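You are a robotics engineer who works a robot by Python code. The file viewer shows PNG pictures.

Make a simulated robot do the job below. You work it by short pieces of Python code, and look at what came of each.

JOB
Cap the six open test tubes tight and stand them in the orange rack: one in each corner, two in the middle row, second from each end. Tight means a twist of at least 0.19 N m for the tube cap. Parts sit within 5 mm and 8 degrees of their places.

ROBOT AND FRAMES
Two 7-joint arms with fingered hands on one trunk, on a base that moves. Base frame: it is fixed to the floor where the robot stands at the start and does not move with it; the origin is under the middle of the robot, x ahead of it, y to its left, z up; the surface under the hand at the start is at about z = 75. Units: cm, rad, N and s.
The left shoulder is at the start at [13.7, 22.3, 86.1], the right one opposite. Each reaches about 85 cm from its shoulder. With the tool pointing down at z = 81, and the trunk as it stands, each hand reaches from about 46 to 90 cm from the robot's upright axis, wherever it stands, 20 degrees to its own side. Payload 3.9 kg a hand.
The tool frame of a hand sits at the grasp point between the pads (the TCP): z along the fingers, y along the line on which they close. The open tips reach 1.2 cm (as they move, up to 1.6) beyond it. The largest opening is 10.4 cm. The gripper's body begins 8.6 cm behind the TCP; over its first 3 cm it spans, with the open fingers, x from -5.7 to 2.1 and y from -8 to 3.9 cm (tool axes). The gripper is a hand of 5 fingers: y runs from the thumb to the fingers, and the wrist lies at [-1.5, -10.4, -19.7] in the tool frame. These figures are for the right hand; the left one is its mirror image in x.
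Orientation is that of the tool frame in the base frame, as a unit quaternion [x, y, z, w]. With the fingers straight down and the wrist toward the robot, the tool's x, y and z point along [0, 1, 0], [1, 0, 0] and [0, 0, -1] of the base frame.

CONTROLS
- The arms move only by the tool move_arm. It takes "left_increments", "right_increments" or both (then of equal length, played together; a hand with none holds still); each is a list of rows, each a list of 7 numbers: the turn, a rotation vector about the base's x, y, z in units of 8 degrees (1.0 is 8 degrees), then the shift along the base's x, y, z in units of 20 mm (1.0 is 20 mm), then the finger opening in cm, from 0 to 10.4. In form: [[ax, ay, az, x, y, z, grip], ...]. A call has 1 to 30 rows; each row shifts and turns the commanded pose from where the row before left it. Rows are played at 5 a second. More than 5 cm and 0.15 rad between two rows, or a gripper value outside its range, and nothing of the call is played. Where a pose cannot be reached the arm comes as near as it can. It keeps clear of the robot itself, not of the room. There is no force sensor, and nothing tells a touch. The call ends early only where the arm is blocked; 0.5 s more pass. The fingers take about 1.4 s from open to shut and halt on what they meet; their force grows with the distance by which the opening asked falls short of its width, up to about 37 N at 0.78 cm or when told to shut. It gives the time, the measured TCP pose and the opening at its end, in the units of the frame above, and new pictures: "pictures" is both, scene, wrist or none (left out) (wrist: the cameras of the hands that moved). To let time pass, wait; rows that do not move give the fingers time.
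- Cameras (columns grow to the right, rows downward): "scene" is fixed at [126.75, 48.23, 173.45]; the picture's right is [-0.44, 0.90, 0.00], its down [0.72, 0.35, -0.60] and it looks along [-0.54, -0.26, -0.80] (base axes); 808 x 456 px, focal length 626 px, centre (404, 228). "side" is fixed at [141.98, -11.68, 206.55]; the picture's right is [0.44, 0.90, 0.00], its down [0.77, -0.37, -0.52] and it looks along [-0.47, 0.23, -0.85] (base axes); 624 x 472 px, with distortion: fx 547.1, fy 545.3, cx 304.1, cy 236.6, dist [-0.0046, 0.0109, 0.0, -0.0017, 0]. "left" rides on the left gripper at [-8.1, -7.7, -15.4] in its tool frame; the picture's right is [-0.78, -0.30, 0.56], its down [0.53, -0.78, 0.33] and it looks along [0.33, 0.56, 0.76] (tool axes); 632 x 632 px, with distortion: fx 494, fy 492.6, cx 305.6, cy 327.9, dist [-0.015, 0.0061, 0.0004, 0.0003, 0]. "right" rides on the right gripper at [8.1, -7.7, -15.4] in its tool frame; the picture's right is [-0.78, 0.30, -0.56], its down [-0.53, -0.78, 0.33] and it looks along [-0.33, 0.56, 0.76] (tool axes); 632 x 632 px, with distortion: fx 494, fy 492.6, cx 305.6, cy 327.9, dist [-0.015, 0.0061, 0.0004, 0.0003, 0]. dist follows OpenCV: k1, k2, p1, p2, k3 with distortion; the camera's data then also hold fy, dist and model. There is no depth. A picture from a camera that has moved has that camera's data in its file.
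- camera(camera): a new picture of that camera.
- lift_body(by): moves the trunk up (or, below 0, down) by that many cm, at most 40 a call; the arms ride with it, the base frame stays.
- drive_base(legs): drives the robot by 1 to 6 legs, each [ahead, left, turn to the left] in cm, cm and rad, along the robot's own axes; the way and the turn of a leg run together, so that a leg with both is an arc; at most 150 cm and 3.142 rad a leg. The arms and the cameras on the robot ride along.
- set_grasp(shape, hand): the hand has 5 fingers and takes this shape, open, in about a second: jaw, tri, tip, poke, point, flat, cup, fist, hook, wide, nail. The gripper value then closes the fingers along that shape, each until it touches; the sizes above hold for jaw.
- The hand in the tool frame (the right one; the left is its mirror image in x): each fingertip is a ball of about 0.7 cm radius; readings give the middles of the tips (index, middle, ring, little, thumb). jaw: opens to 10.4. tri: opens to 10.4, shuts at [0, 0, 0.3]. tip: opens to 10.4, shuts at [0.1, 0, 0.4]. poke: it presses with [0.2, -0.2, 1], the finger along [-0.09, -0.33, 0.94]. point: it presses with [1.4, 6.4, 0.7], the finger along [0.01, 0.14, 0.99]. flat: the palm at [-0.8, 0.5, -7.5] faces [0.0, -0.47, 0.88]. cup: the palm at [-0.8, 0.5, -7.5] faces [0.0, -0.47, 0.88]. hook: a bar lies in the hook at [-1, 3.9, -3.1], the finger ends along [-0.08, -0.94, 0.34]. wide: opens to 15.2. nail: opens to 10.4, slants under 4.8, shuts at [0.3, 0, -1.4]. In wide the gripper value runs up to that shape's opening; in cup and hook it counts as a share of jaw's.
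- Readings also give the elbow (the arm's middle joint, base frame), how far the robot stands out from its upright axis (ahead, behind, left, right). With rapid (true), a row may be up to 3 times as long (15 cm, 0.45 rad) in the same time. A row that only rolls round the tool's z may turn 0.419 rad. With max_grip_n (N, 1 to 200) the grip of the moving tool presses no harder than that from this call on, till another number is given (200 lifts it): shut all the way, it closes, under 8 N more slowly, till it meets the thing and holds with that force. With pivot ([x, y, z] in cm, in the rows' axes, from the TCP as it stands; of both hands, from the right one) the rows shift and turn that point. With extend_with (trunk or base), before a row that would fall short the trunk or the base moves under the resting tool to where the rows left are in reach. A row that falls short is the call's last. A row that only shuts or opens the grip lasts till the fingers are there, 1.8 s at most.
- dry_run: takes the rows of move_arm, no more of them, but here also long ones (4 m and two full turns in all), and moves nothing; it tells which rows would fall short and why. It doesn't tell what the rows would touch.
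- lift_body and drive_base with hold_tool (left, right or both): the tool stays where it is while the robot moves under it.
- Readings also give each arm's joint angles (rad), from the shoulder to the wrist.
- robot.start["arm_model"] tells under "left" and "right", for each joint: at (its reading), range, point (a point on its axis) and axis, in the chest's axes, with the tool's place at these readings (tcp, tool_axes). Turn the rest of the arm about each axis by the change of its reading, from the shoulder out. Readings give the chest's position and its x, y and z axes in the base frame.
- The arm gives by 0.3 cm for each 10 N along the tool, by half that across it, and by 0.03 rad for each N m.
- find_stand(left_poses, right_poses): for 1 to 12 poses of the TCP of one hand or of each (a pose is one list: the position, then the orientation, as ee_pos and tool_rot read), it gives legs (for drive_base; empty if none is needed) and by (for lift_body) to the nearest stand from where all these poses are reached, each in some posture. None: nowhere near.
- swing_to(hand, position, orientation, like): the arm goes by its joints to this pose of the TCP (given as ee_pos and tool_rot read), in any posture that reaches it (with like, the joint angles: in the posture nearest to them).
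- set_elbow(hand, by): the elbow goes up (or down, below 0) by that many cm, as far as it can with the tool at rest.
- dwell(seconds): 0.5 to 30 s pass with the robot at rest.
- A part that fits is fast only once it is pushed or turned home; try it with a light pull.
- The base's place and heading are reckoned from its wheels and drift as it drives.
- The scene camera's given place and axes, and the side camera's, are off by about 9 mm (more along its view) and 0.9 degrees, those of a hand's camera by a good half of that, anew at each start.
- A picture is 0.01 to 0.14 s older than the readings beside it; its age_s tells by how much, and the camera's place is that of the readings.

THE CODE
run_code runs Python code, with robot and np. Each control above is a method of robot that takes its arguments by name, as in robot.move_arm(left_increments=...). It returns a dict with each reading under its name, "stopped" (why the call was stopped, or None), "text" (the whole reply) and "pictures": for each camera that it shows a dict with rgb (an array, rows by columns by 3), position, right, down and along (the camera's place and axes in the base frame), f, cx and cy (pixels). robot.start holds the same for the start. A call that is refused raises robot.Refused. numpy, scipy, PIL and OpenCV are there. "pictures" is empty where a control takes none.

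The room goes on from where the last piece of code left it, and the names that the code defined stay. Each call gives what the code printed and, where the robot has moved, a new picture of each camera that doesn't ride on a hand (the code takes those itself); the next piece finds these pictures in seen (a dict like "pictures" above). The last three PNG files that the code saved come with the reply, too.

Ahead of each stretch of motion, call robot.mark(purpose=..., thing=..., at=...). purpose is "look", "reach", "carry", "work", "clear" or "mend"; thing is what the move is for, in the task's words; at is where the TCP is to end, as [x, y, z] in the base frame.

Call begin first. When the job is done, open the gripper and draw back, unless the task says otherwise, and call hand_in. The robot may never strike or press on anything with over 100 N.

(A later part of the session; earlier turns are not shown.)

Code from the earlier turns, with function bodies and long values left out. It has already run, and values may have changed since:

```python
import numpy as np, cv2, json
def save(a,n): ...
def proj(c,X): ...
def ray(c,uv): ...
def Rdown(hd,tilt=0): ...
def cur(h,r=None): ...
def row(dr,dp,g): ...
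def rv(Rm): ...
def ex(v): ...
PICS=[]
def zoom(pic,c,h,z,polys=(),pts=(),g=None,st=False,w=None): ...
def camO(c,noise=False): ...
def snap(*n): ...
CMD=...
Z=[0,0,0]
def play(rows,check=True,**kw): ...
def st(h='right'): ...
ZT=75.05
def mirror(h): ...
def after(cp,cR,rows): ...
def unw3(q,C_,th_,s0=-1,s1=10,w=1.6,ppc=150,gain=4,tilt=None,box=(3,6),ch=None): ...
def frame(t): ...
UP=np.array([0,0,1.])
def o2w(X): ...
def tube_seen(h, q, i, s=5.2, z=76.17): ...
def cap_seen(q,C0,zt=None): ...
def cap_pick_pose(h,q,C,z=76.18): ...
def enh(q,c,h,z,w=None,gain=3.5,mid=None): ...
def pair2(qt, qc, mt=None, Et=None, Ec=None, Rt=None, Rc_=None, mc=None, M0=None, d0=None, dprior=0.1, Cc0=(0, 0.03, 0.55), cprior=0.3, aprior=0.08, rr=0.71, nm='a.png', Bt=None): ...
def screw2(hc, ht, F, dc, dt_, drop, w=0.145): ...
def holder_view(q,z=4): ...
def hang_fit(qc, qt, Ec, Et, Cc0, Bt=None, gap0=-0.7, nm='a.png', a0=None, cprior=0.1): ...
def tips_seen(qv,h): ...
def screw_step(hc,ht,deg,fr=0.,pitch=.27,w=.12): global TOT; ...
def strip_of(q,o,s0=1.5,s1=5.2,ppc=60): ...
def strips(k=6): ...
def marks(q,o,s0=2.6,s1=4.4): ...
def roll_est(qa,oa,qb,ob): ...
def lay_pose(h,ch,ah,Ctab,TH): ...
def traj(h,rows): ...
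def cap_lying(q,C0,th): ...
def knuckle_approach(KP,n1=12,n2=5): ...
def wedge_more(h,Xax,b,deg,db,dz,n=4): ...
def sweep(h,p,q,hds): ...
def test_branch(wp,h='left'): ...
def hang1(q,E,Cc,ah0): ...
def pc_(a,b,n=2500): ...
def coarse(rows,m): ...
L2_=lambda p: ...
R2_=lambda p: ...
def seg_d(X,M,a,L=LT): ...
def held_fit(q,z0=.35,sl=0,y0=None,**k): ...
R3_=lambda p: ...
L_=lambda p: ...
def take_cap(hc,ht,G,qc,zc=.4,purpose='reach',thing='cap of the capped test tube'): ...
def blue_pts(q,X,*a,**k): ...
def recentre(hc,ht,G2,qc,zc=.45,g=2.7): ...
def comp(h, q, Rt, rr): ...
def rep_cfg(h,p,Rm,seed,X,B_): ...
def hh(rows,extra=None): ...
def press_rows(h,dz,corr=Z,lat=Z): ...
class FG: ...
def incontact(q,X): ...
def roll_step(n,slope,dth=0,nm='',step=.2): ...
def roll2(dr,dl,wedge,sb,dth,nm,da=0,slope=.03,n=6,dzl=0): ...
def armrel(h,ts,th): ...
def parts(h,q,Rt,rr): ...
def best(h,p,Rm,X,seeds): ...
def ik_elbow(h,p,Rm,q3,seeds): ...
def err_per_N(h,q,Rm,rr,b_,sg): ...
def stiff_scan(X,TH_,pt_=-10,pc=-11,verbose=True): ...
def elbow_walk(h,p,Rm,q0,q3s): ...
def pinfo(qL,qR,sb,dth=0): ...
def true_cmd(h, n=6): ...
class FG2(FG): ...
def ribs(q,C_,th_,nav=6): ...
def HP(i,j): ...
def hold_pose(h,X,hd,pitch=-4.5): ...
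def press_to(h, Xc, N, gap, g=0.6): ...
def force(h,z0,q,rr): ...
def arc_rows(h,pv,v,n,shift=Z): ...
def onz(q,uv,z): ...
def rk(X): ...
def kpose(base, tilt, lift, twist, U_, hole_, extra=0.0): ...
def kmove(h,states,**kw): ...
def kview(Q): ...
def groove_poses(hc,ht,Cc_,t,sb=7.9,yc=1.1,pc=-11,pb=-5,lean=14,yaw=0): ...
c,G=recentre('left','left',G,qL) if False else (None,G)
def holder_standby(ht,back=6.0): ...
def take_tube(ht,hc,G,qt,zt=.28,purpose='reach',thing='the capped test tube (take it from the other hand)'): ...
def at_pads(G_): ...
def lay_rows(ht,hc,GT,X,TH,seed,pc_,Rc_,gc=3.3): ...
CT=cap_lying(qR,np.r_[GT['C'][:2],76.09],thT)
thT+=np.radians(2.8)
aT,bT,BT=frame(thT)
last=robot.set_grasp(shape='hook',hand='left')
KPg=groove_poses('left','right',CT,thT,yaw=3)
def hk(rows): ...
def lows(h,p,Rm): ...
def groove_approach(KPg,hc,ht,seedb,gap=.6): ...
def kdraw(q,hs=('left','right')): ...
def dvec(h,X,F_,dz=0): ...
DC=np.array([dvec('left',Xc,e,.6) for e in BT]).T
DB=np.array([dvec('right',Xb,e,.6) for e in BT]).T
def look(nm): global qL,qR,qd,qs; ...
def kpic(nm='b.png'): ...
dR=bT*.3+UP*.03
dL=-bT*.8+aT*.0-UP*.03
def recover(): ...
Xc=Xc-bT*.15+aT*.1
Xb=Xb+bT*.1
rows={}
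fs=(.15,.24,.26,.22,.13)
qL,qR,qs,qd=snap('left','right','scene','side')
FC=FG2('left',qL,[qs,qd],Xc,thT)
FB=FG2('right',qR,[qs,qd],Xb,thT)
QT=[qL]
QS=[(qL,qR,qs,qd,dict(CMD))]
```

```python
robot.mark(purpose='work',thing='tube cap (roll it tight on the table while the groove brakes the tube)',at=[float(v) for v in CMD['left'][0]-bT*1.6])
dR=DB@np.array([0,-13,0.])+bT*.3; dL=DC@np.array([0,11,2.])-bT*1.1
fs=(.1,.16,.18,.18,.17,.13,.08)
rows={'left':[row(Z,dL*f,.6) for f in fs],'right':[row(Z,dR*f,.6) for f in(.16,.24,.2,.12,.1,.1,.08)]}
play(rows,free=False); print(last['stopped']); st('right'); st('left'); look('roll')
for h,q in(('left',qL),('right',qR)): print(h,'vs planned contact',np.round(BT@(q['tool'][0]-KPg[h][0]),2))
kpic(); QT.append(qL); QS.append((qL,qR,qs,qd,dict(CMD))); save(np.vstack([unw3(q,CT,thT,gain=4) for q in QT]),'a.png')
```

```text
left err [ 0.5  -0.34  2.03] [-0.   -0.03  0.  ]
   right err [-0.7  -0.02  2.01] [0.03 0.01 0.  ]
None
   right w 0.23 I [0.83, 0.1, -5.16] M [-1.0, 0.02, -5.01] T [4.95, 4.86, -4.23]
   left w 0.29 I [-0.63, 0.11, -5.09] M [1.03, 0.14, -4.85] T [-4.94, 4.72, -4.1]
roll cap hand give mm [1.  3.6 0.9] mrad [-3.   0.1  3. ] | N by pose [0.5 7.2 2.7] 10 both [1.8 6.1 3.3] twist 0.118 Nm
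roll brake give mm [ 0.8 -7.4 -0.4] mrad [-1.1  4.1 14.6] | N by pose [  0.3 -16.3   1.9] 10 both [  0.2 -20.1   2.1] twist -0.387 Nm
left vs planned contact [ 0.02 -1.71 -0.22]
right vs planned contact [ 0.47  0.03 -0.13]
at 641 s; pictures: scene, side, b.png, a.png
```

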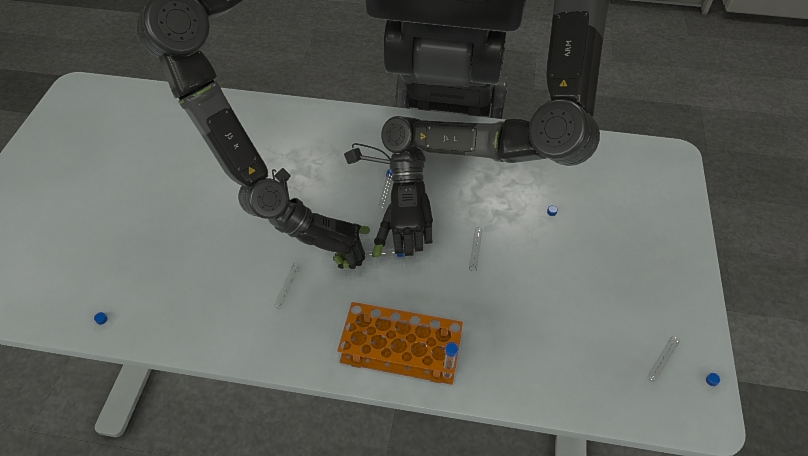

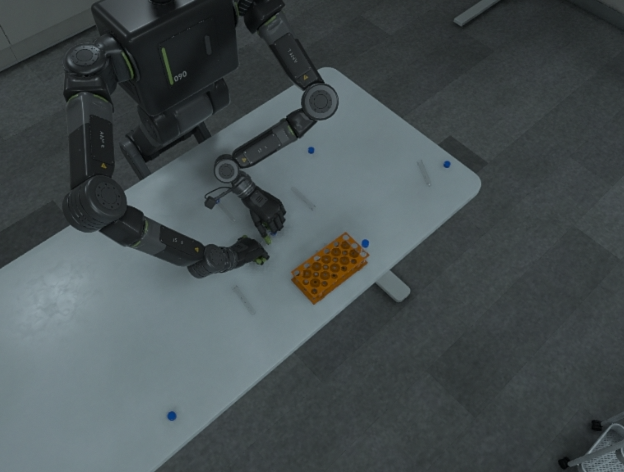

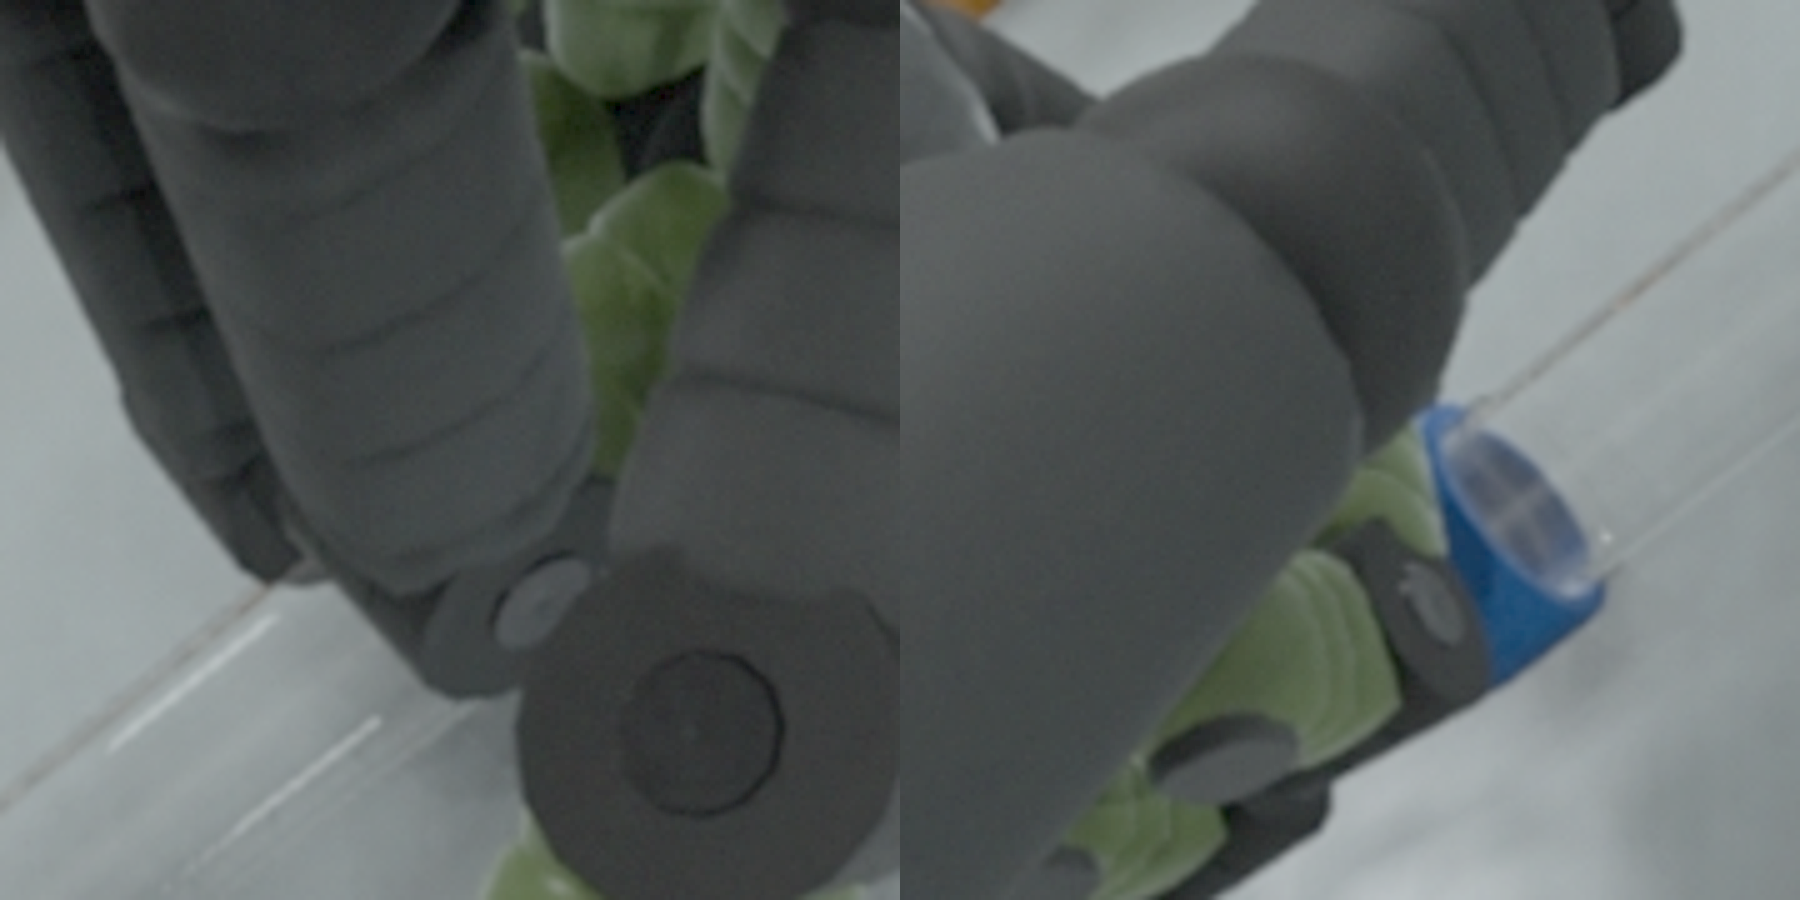

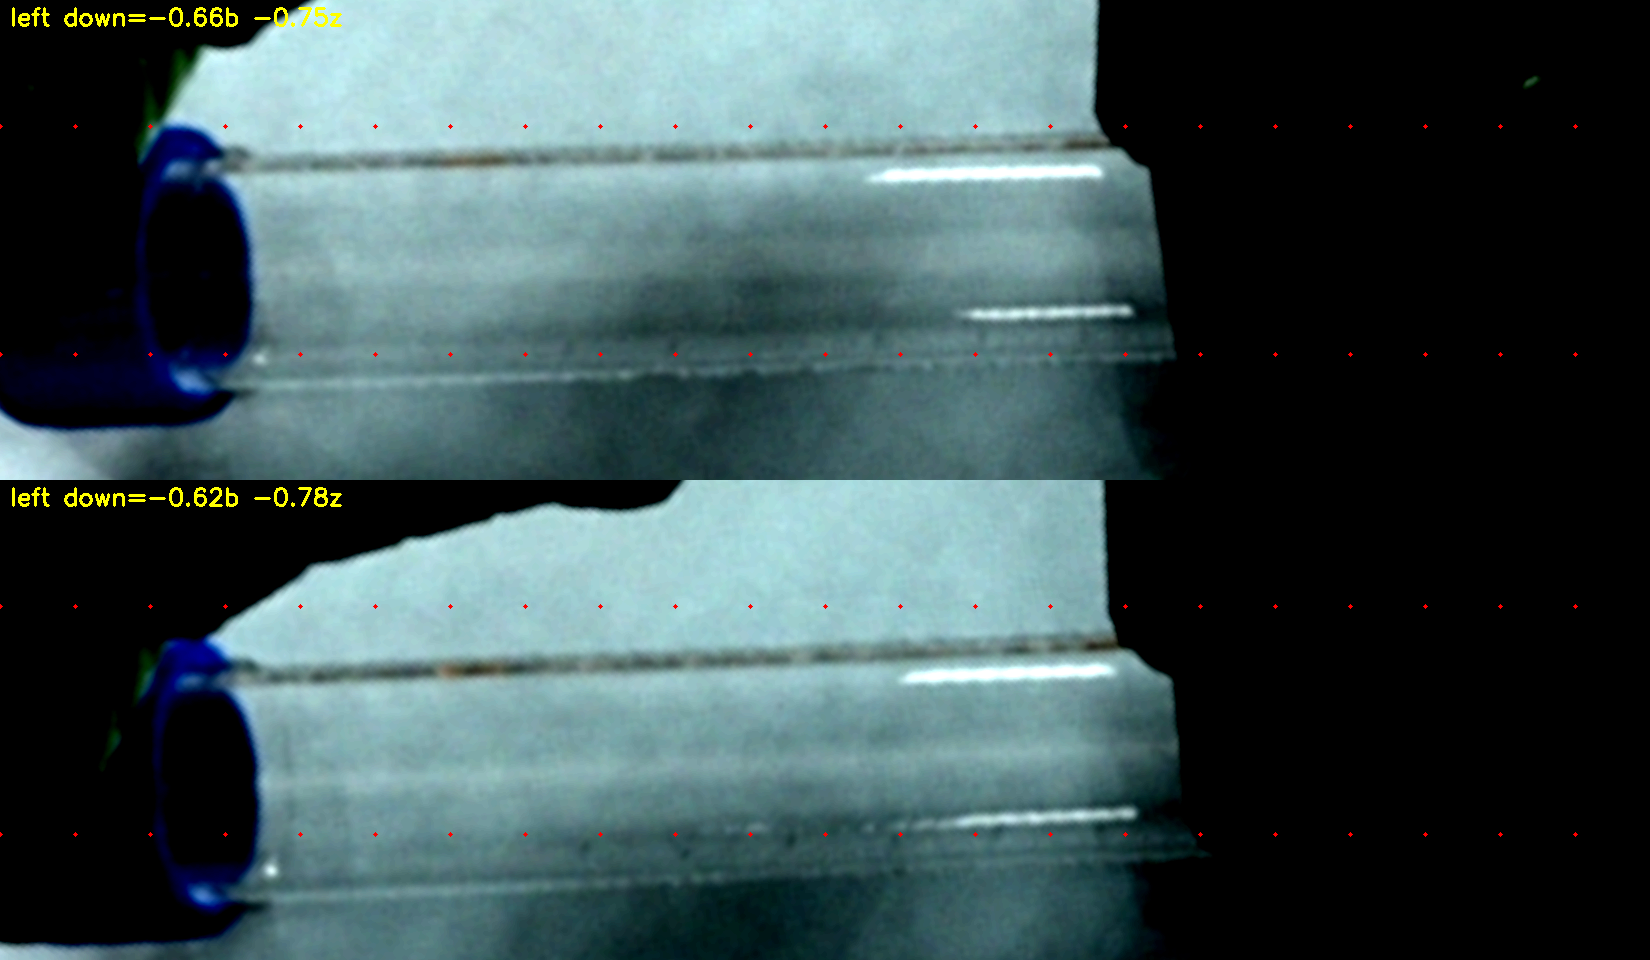

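```python
def to_hand(q,px,qh,x0):
    t,d=ray(camO(q),np.array(px,float)); p_,R_=qh['tool']; t=R_.T@(t-p_); d=R_.T@d; return np.round(t+d*(x0-t[0])/d[0],2),np.round(d,2)
o=np.round(proj(camO(qL),Xc)[0])-90
print('left DIP disc',to_hand(qL,o+np.array([533,603])/5,qL,-1.45))
o=np.round(proj(camO(qL),Xb)[0])-90
print('right PIP disc',to_hand(qL,o+np.array([543,602])/5,qR,1.45))
ims=[]
for S_ in QS:
    q=S_[1]; cam=camO(q); p_,R_=S_[0]['tool']
    pts=[proj(cam,p_+R_@np.array([-1.45,y,z]))[0] for y in(0,1,2,3) for z in(-4,-3)]
    ims.append(zoom(q,proj(cam,Xc)[0],55,8,[],pts,g=.5))
save(np.hstack(ims),'a.png')
t=D_=[t for t in c if False] if False else None
ims=[]
for i in(70,76,147,83):
    q=PICS[i]; cam=camO(q); p_,R_=cur('right',q['state']); print(i,q['state']['right_fingertips'][0],q['state']['right_grip_width'])
    pts=[proj(cam,p_+R_@np.array([1.45,y,z]))[0] for y in(0,1,2,3) for z in(-5,-4,-3)]
    ims.append(zoom(q,proj(cam,p_+R_@np.array([1,1.8,-4]))[0],62,7,[],pts,g=.5))
save(np.vstack([np.hstack(ims[:2]),np.hstack(ims[2:])]),'b.png')
```

```text
left DIP disc (array([-1.45,  0.66, -3.5 ]), array([0.42, 0.54, 0.73]))
right PIP disc (array([ 1.45,  3.15, -2.95]), array([-0.58, -0.13,  0.81]))
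70 [0.75, 0.2, -4.72] 0.2
76 [0.76, -0.17, -6.3] 0.0
147 [0.76, -0.18, -6.22] 0.0
83 [0.76, -0.25, -6.52] 0.0
at 641 s; pictures: a.png, b.png
```

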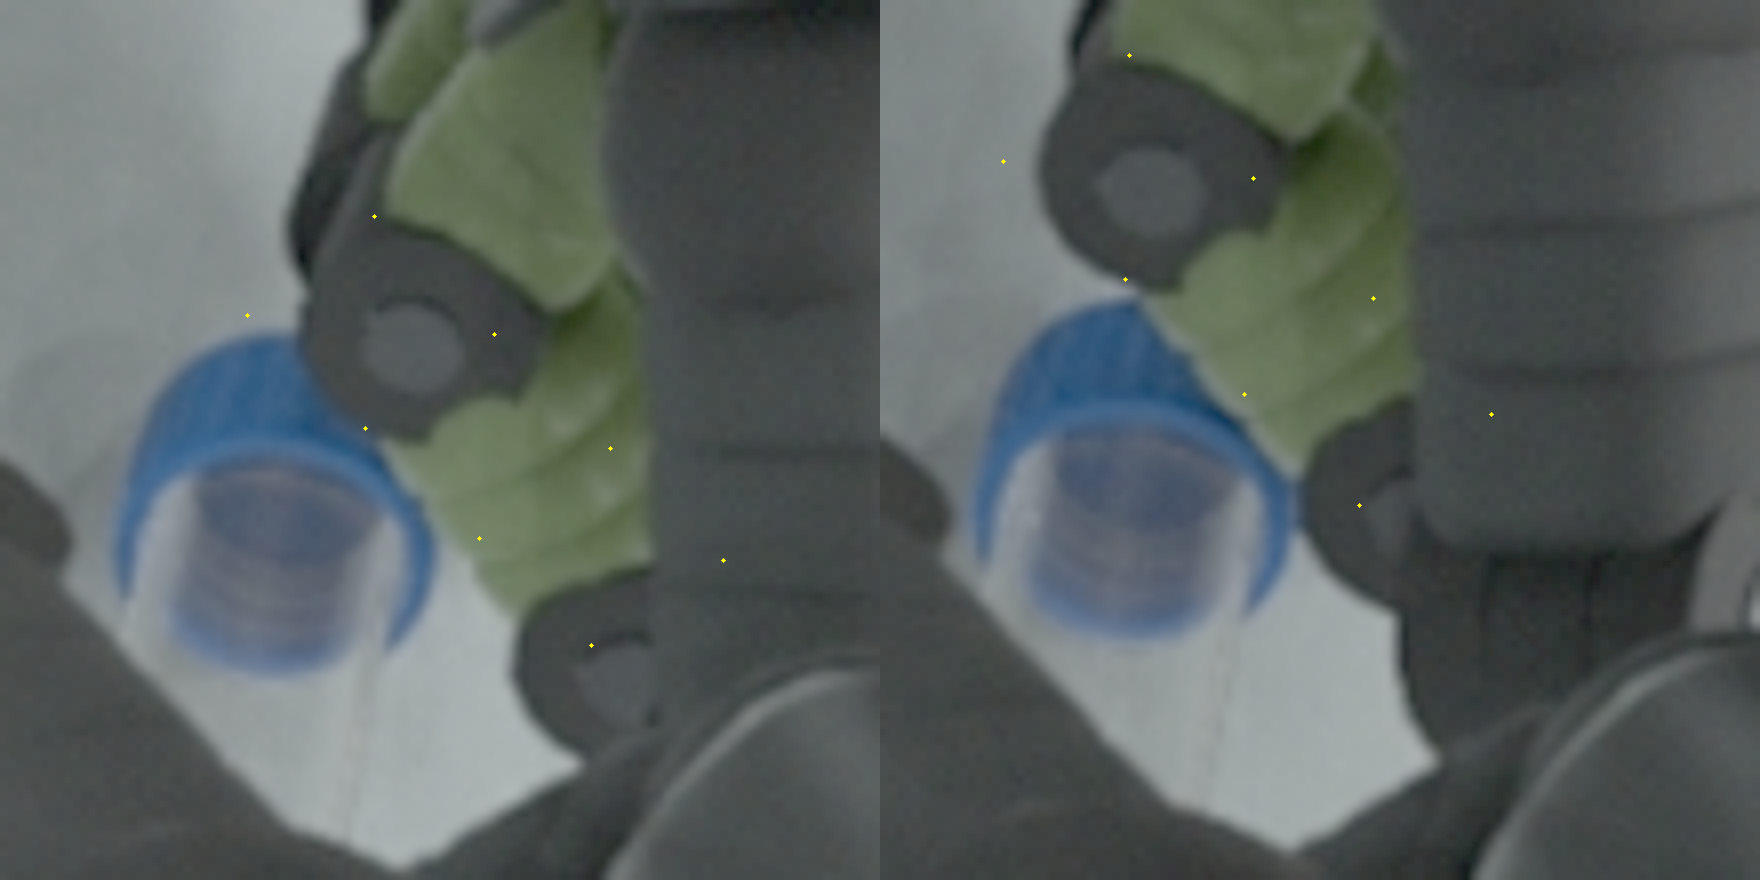

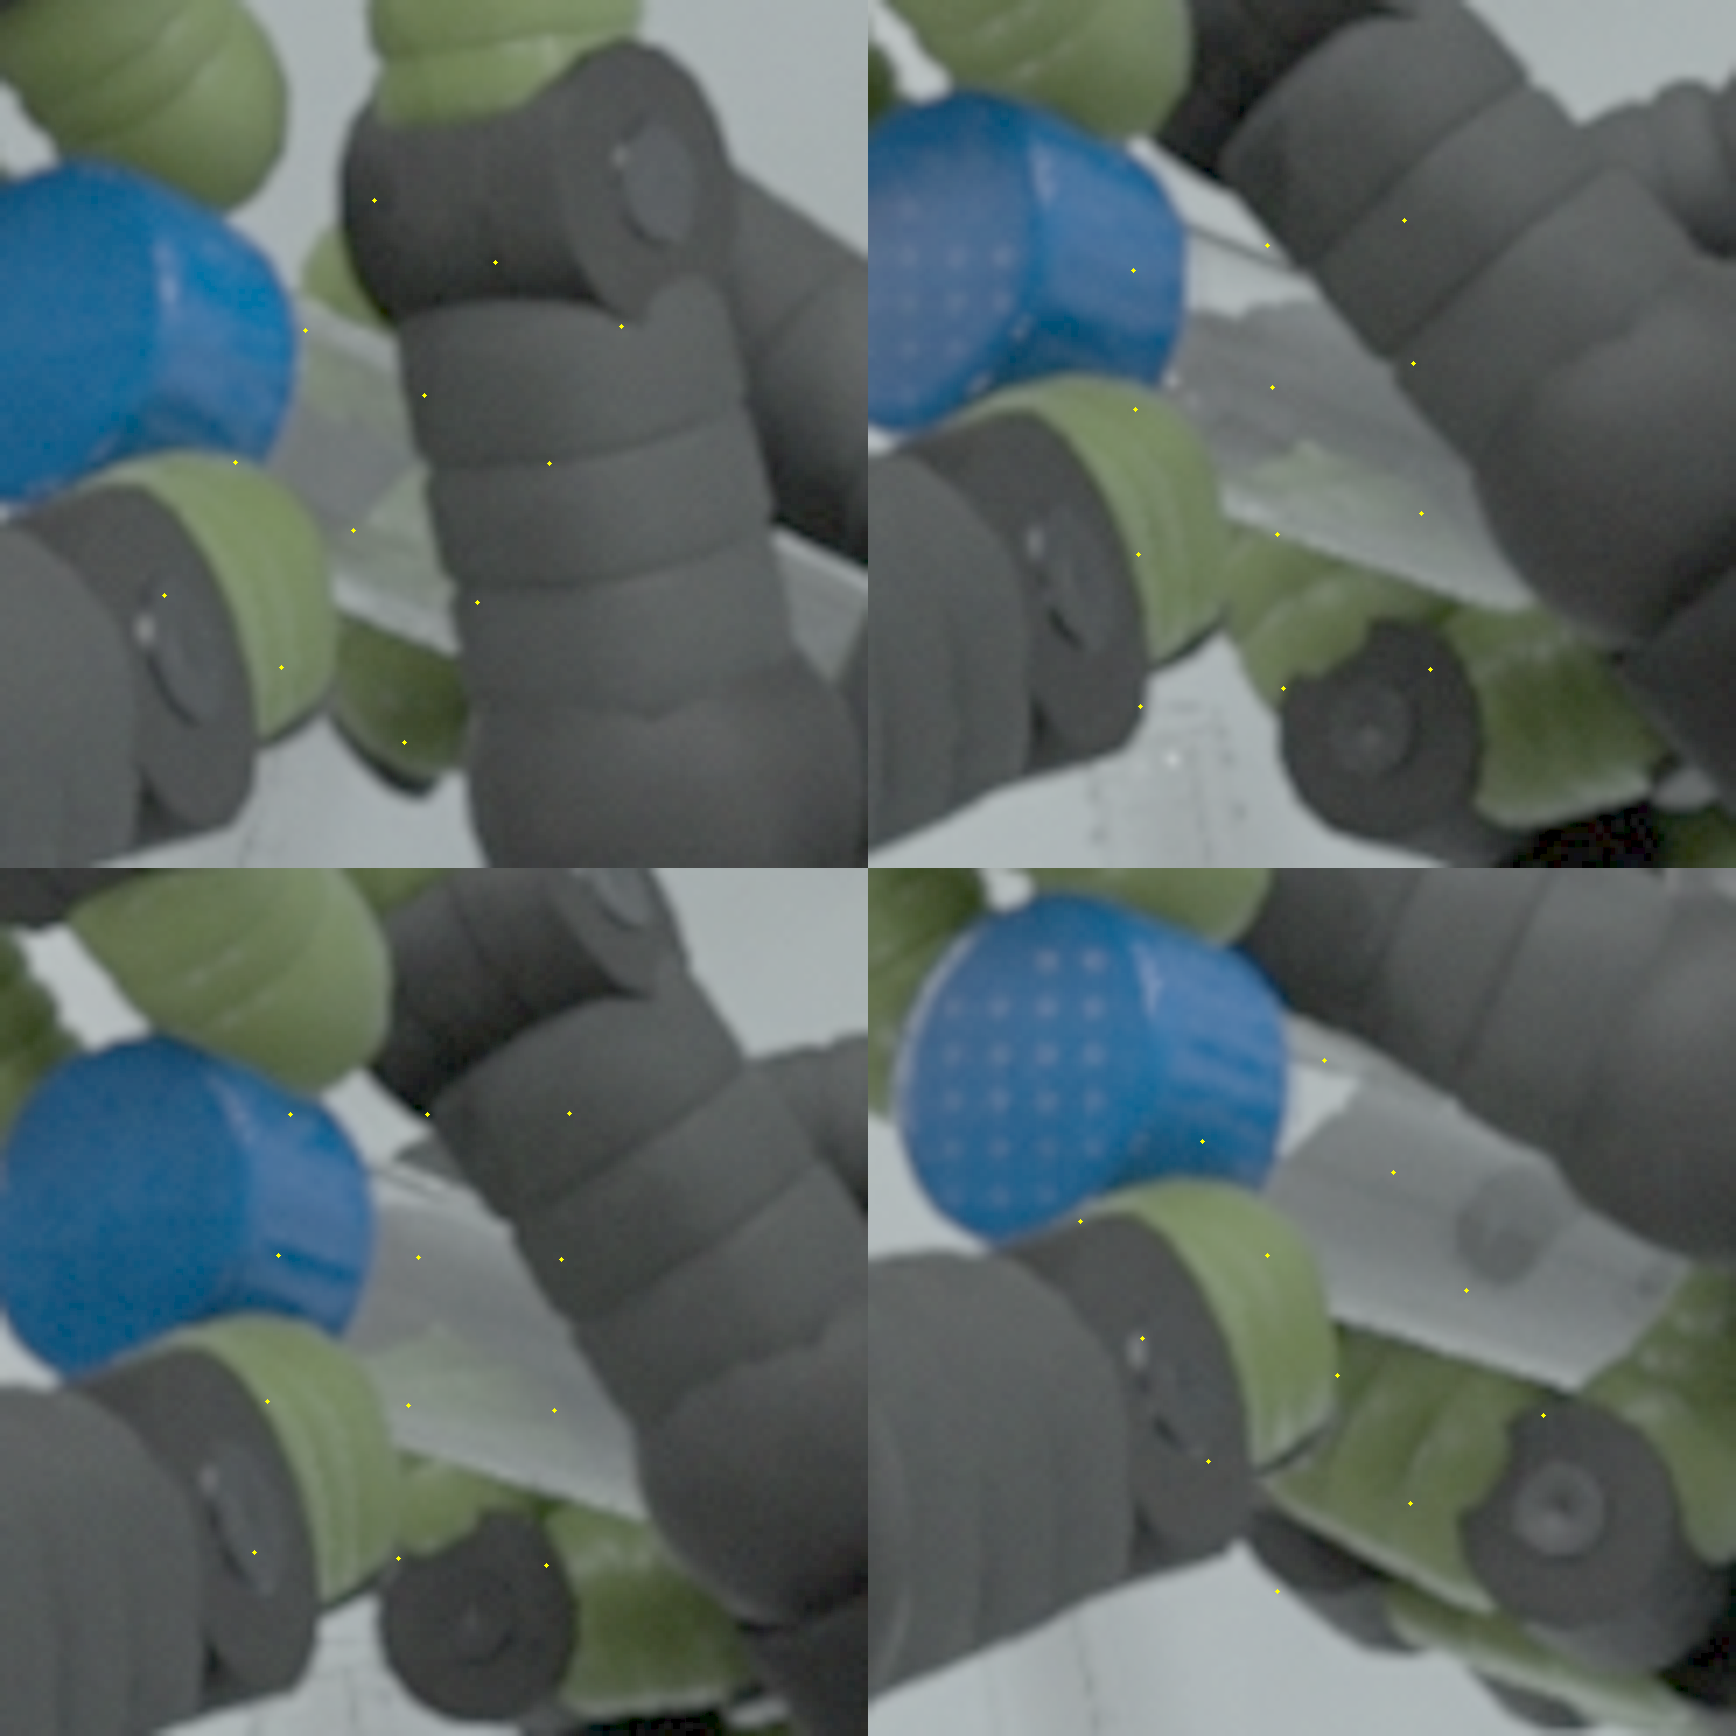

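```python
Cn=cap_lying(qR,CT-bT*.45+aT*.2,thT+np.radians(3)); print('cap now',np.round(BT@(Cn-CT),2))
th2=thT+np.radians(3.2); a2,b2,B2=frame(th2)
def roller_pose(hc,Cc_,t,pc=-2.5,yc=1.0,slope=7.):
    Rc=Rdown(t+(-np.pi/2 if hc=='left' else np.pi/2)); y_=Rc[:,1]; al_=np.radians(-pc-slope); m=mirror(hc)
    Rc=Rc@ex(np.array([0,-m[0]*np.radians(4),0]))@ex(np.array([np.radians(pc),0,0]))
    X=np.r_[Cc_[:2],ZT+.97]+.97*(np.cos(al_)*UP-np.sin(al_)*y_)
    return X-Rc@(np.array([.75,yc,-2.85+(yc-1.1)*.11])*m),Rc
pk,Rk=roller_pose('left',Cn,th2); print(lows('left',pk,Rk))
p,Rm=CMD['left']; e=qL['tool'][0]-p; e=np.array(DC@np.array([0,-8,-47.]))
r0=[row(Z,e*f,.6) for f in(.25,.3,.3,.15)]; s0=after(p,Rm,r0); print(np.round(BT@(s0[0]-qL['tool'][0]),2))
d=pk+UP*.5-s0[0]; v=rv(Rk@Rm.T)
rows={'left':r0+[row(Z,UP*.6,.6)]+[row(v*f,(d-UP*.6)*f,.6) for f in(.3,.4,.3)]}; print(hk(rows),np.round(BT@d,2))
robot.mark(purpose='mend',thing='tube cap (set the knuckle anew, level, for the roll)',at=[float(x) for x in pk+UP*.5])
play(rows,free=False); print(last['stopped']); look('left off'); st('right')
for h,q in(('right',qR),): print(h,'vs planned contact',np.round(BT@(q['tool'][0]-KPg[h][0]),2))
QT.append(qL); QS.append((qL,qR,qs,qd,dict(CMD))); save(np.vstack([unw3(q,CT,thT,gain=4) for q in QT]),'a.png')
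def kpic(nm='b.png'): save(np.hstack([zoom(qL,proj(camO(qL),Xb)[0],88,5,g=.55),zoom(qR,proj(camO(qR),Xc)[0],55,8,g=.55)]),nm)
kpic()
```

```text
cap now [-0.11 -0.62 -0.  ]
[ 1.7  1.6  2.   3.1  2.2  2.1  2.5  3.6  3.5  3.7  2.4  3.9  5.8  7.7  3.7  6.8 10.8 13.4 10.9 12.3]
[-0.03  0.2   0.09]
[2.6 2.7 2.7 2.5 2.4 2.5 2.4 2.4 2.4] [-0.16  0.64  0.74]
   left err [-0.34 -0.15  0.19] [-0.01  0.   -0.  ]
None
left off cap hand give mm [  5.7  -3.5 -17.5] mrad [28.9 13.  -5.1] | N by pose [  0.8  -5.5 -37.9] 7 both [ -2.7  19.4 -43.9] twist 0.375 Nm
left off brake give mm [ 1.8 -6.3 -0.2] mrad [ 6.2 -0.7 17.4] | N by pose [  3.3 -14.    0.9] 10 both [  2.6 -13.6   0.7] twist -0.263 Nm
   right w 0.26 I [0.73, 0.1, -5.34] M [-1.02, 0.17, -4.99] T [4.95, 4.86, -4.23]
right vs planned contact [ 0.59  0.19 -0.12]
at 643 s; pictures: scene, side, a.png, b.png
```

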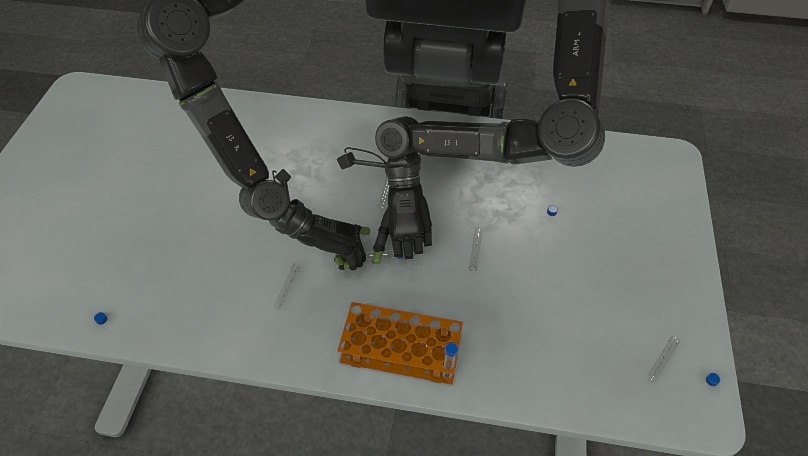

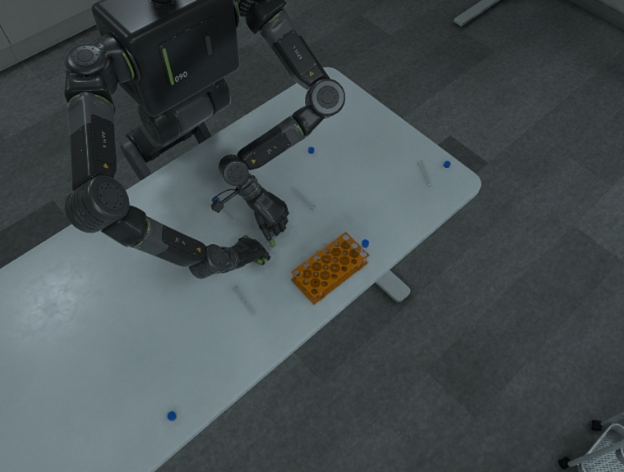

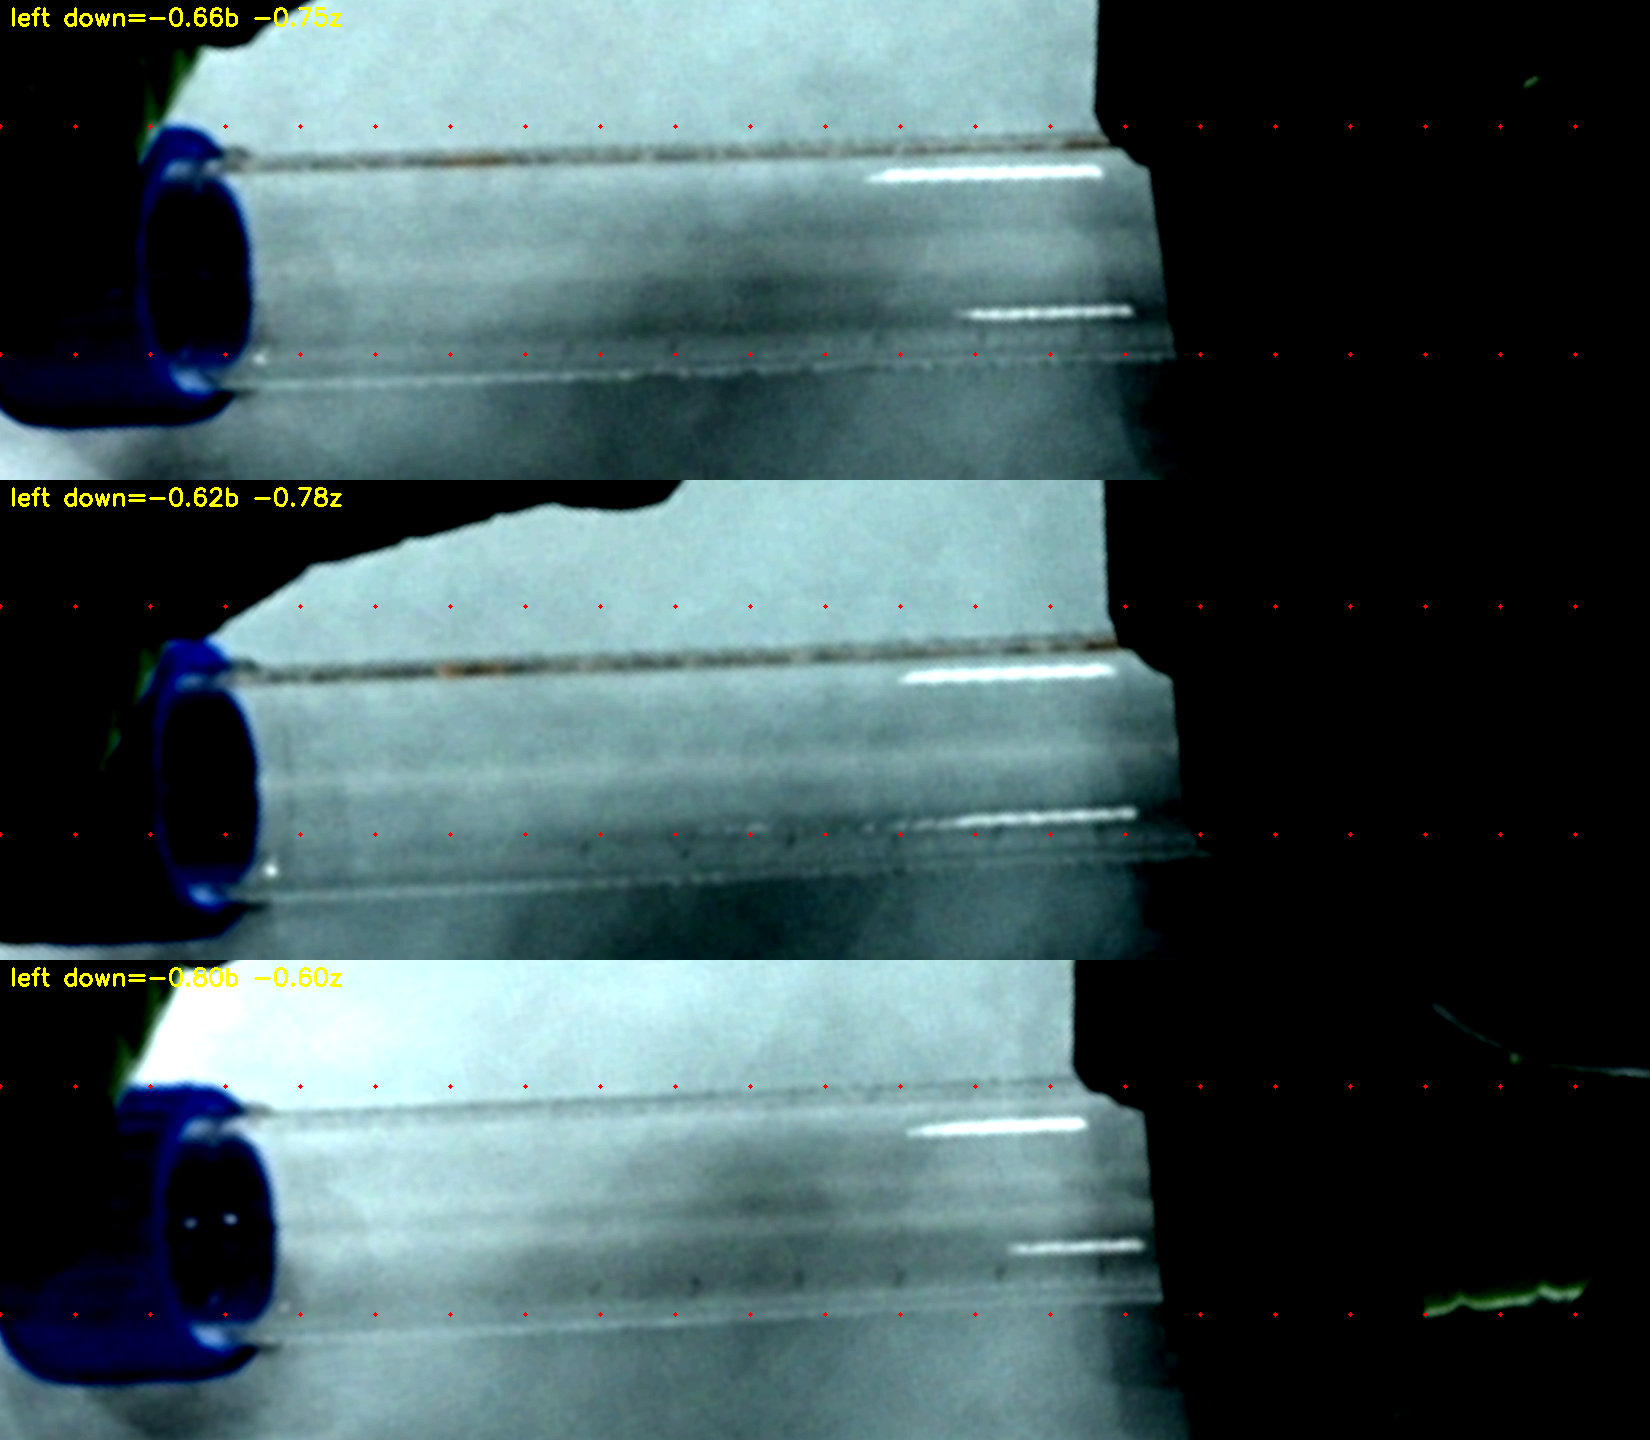

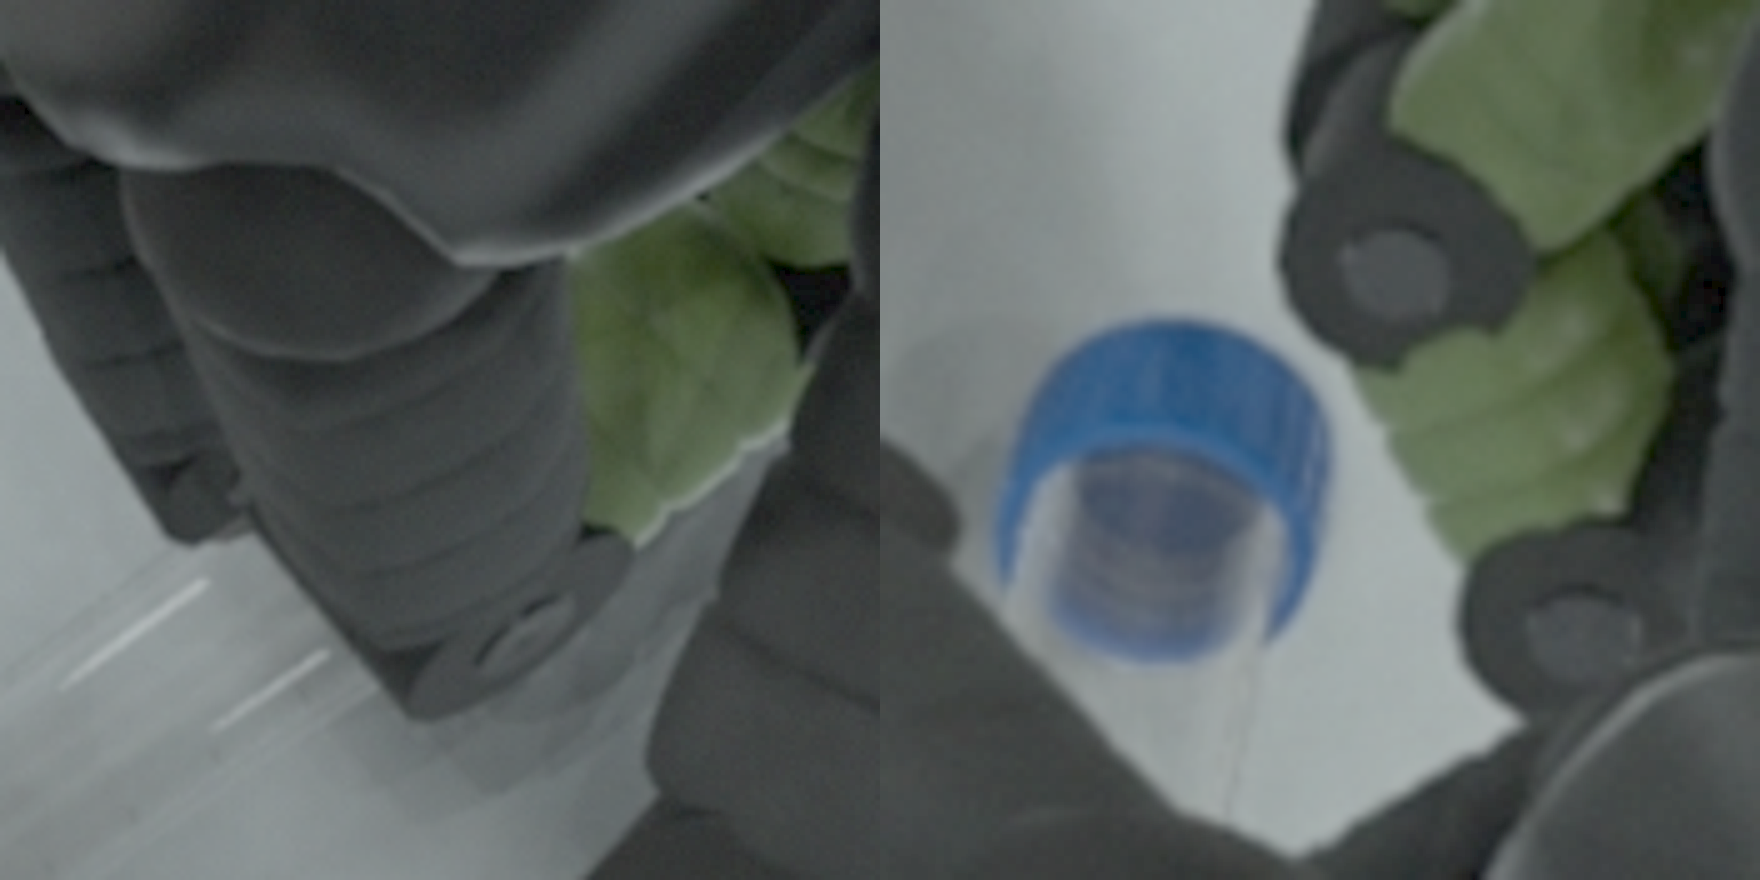

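```python
Cn=cap_lying(qR,Cn,th2); print('cap now',np.round(BT@(Cn-CT),2)); Xc=np.r_[Cn[:2],77.03]
pk,Rk=roller_pose('left',Cn,th2,pc=0,slope=8.); p,Rm=CMD['left']; eL=qL['tool'][0]-p; print(np.round(B2@(pk-p),2),eL)
DC=np.array([dvec('left',Xc,e,.5) for e in B2]).T; print(np.round(B2@DC*10,2))
d=pk-p-eL*[.5,.5,0]; v=rv(Rk@Rm.T)
rows={'left':[row(v*.6,d*[.6,.6,.4],.6),row(v*.4,d*[.4,.4,.6],.6)]+[row(Z,DC@np.array([-1,0,53.])*f,.6) for f in(.15,.24,.26,.22,.13)]}
robot.mark(purpose='work',thing='tube cap (roll it tight on the table while the groove brakes the tube)',at=[float(x) for x in pk-b2*1.2])
play(rows,free=False); print(last['stopped']); st('left'); qL,qR,qs,qd=snap('left','right','scene','side')
FC=FG2('left',qL,[qs,qd],Xc,th2); FB(qR,[qs,qd],'brake'); QT=[qL]; QS.append((qL,qR,qs,qd,dict(CMD)))
def errs():
    for h,q in(('left',qL),('right',qR)): print('  ',h,'err (a,b,z)',np.round(B2@(q['tool'][0]-CMD[h][0]),2),'at',np.round(B2@(q['tool'][0]-(pk if h=='left' else KPg[h][0])),2))
errs(); im0=zoom(qR,proj(camO(qR),Xc)[0],55,8,g=.55)
if not last['stopped']:
    dL=DC@np.array([0,15,0.])-b2*.9; dR=DB@np.array([0,-6,0.])
    play({'left':[row(Z,dL*f,.6) for f in(.1,.16,.18,.18,.17,.13,.08)],'right':[row(Z,dR*f,.6) for f in(.05,.1,.15,.2,.2,.2,.1)]},free=False); print(last['stopped']); st('left'); st('right'); look('roll'); errs()
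    QT.append(qL); QS.append((qL,qR,qs,qd,dict(CMD))); save(np.vstack([unw3(q,Cn,th2,gain=4) for q in QT]),'a.png')
    save(np.hstack([im0,zoom(qR,proj(camO(qR),Xc)[0],55,8,g=.55)]),'b.png')
```

```text
cap now [-0.12 -0.33 -0.  ]
[-0.03  0.22 -0.47] [-0.31 -0.16  0.19]
[[-0.54 -0.15  0.13]
 [-0.15 -0.45 -0.04]
 [ 0.13 -0.04 -0.44]]
   left err [ 0.53 -0.57  1.93] [-0.01 -0.03 -0.01]
None
   left w 0.19 I [-0.76, 0.08, -5.47] M [1.03, 0.14, -4.85] T [-4.94, 4.72, -4.1]
brake give mm [ 1.  -4.4 -0.5] mrad [ 6.4 -3.1 13.8] | N by pose [ 2.4 -9.7 -0.7] 10 both [  1.9 -11.2   0.8] twist -0.216 Nm
   left err (a,b,z) [-0.81  0.25  2.04] at [-0.07  0.21 -0.3 ]
   right err (a,b,z) [ 0.45 -0.3   2.04] at [ 0.53  0.35 -0.08]
   left err [ 1.09 -0.01  2.25] [-0.   -0.05  0.  ]
   right err [-0.69  0.04  1.94] [0.03 0.01 0.01]
None
   left w 0.3 I [-0.85, 0.08, -5.06] M [1.03, 0.14, -4.85] T [-4.94, 4.72, -4.1]
   right w 0.29 I [0.81, 0.04, -5.04] M [-1.04, 0.16, -5.04] T [4.95, 4.86, -4.23]
roll cap hand give mm [2.6 7.  3. ] mrad [-13.4  -2.1  14.2] | N by pose [ 5.6 11.4  9.8] 10 both [ 2.2 12.1  7.7] twist 0.234 Nm
roll brake give mm [ 0.9 -7.1 -1.6] mrad [-0.2  2.  21.3] | N by pose [  1.  -17.7  -0.4] 10 both [  0.8 -19.4   0.5] twist -0.374 Nm
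   left err (a,b,z) [-0.56  0.94  2.41] at [-0.04 -0.68  0.02]
   right err (a,b,z) [ 0.41 -0.55  1.92] at [ 0.46  0.33 -0.17]
at 647 s; pictures: scene, side, a.png, b.png
```

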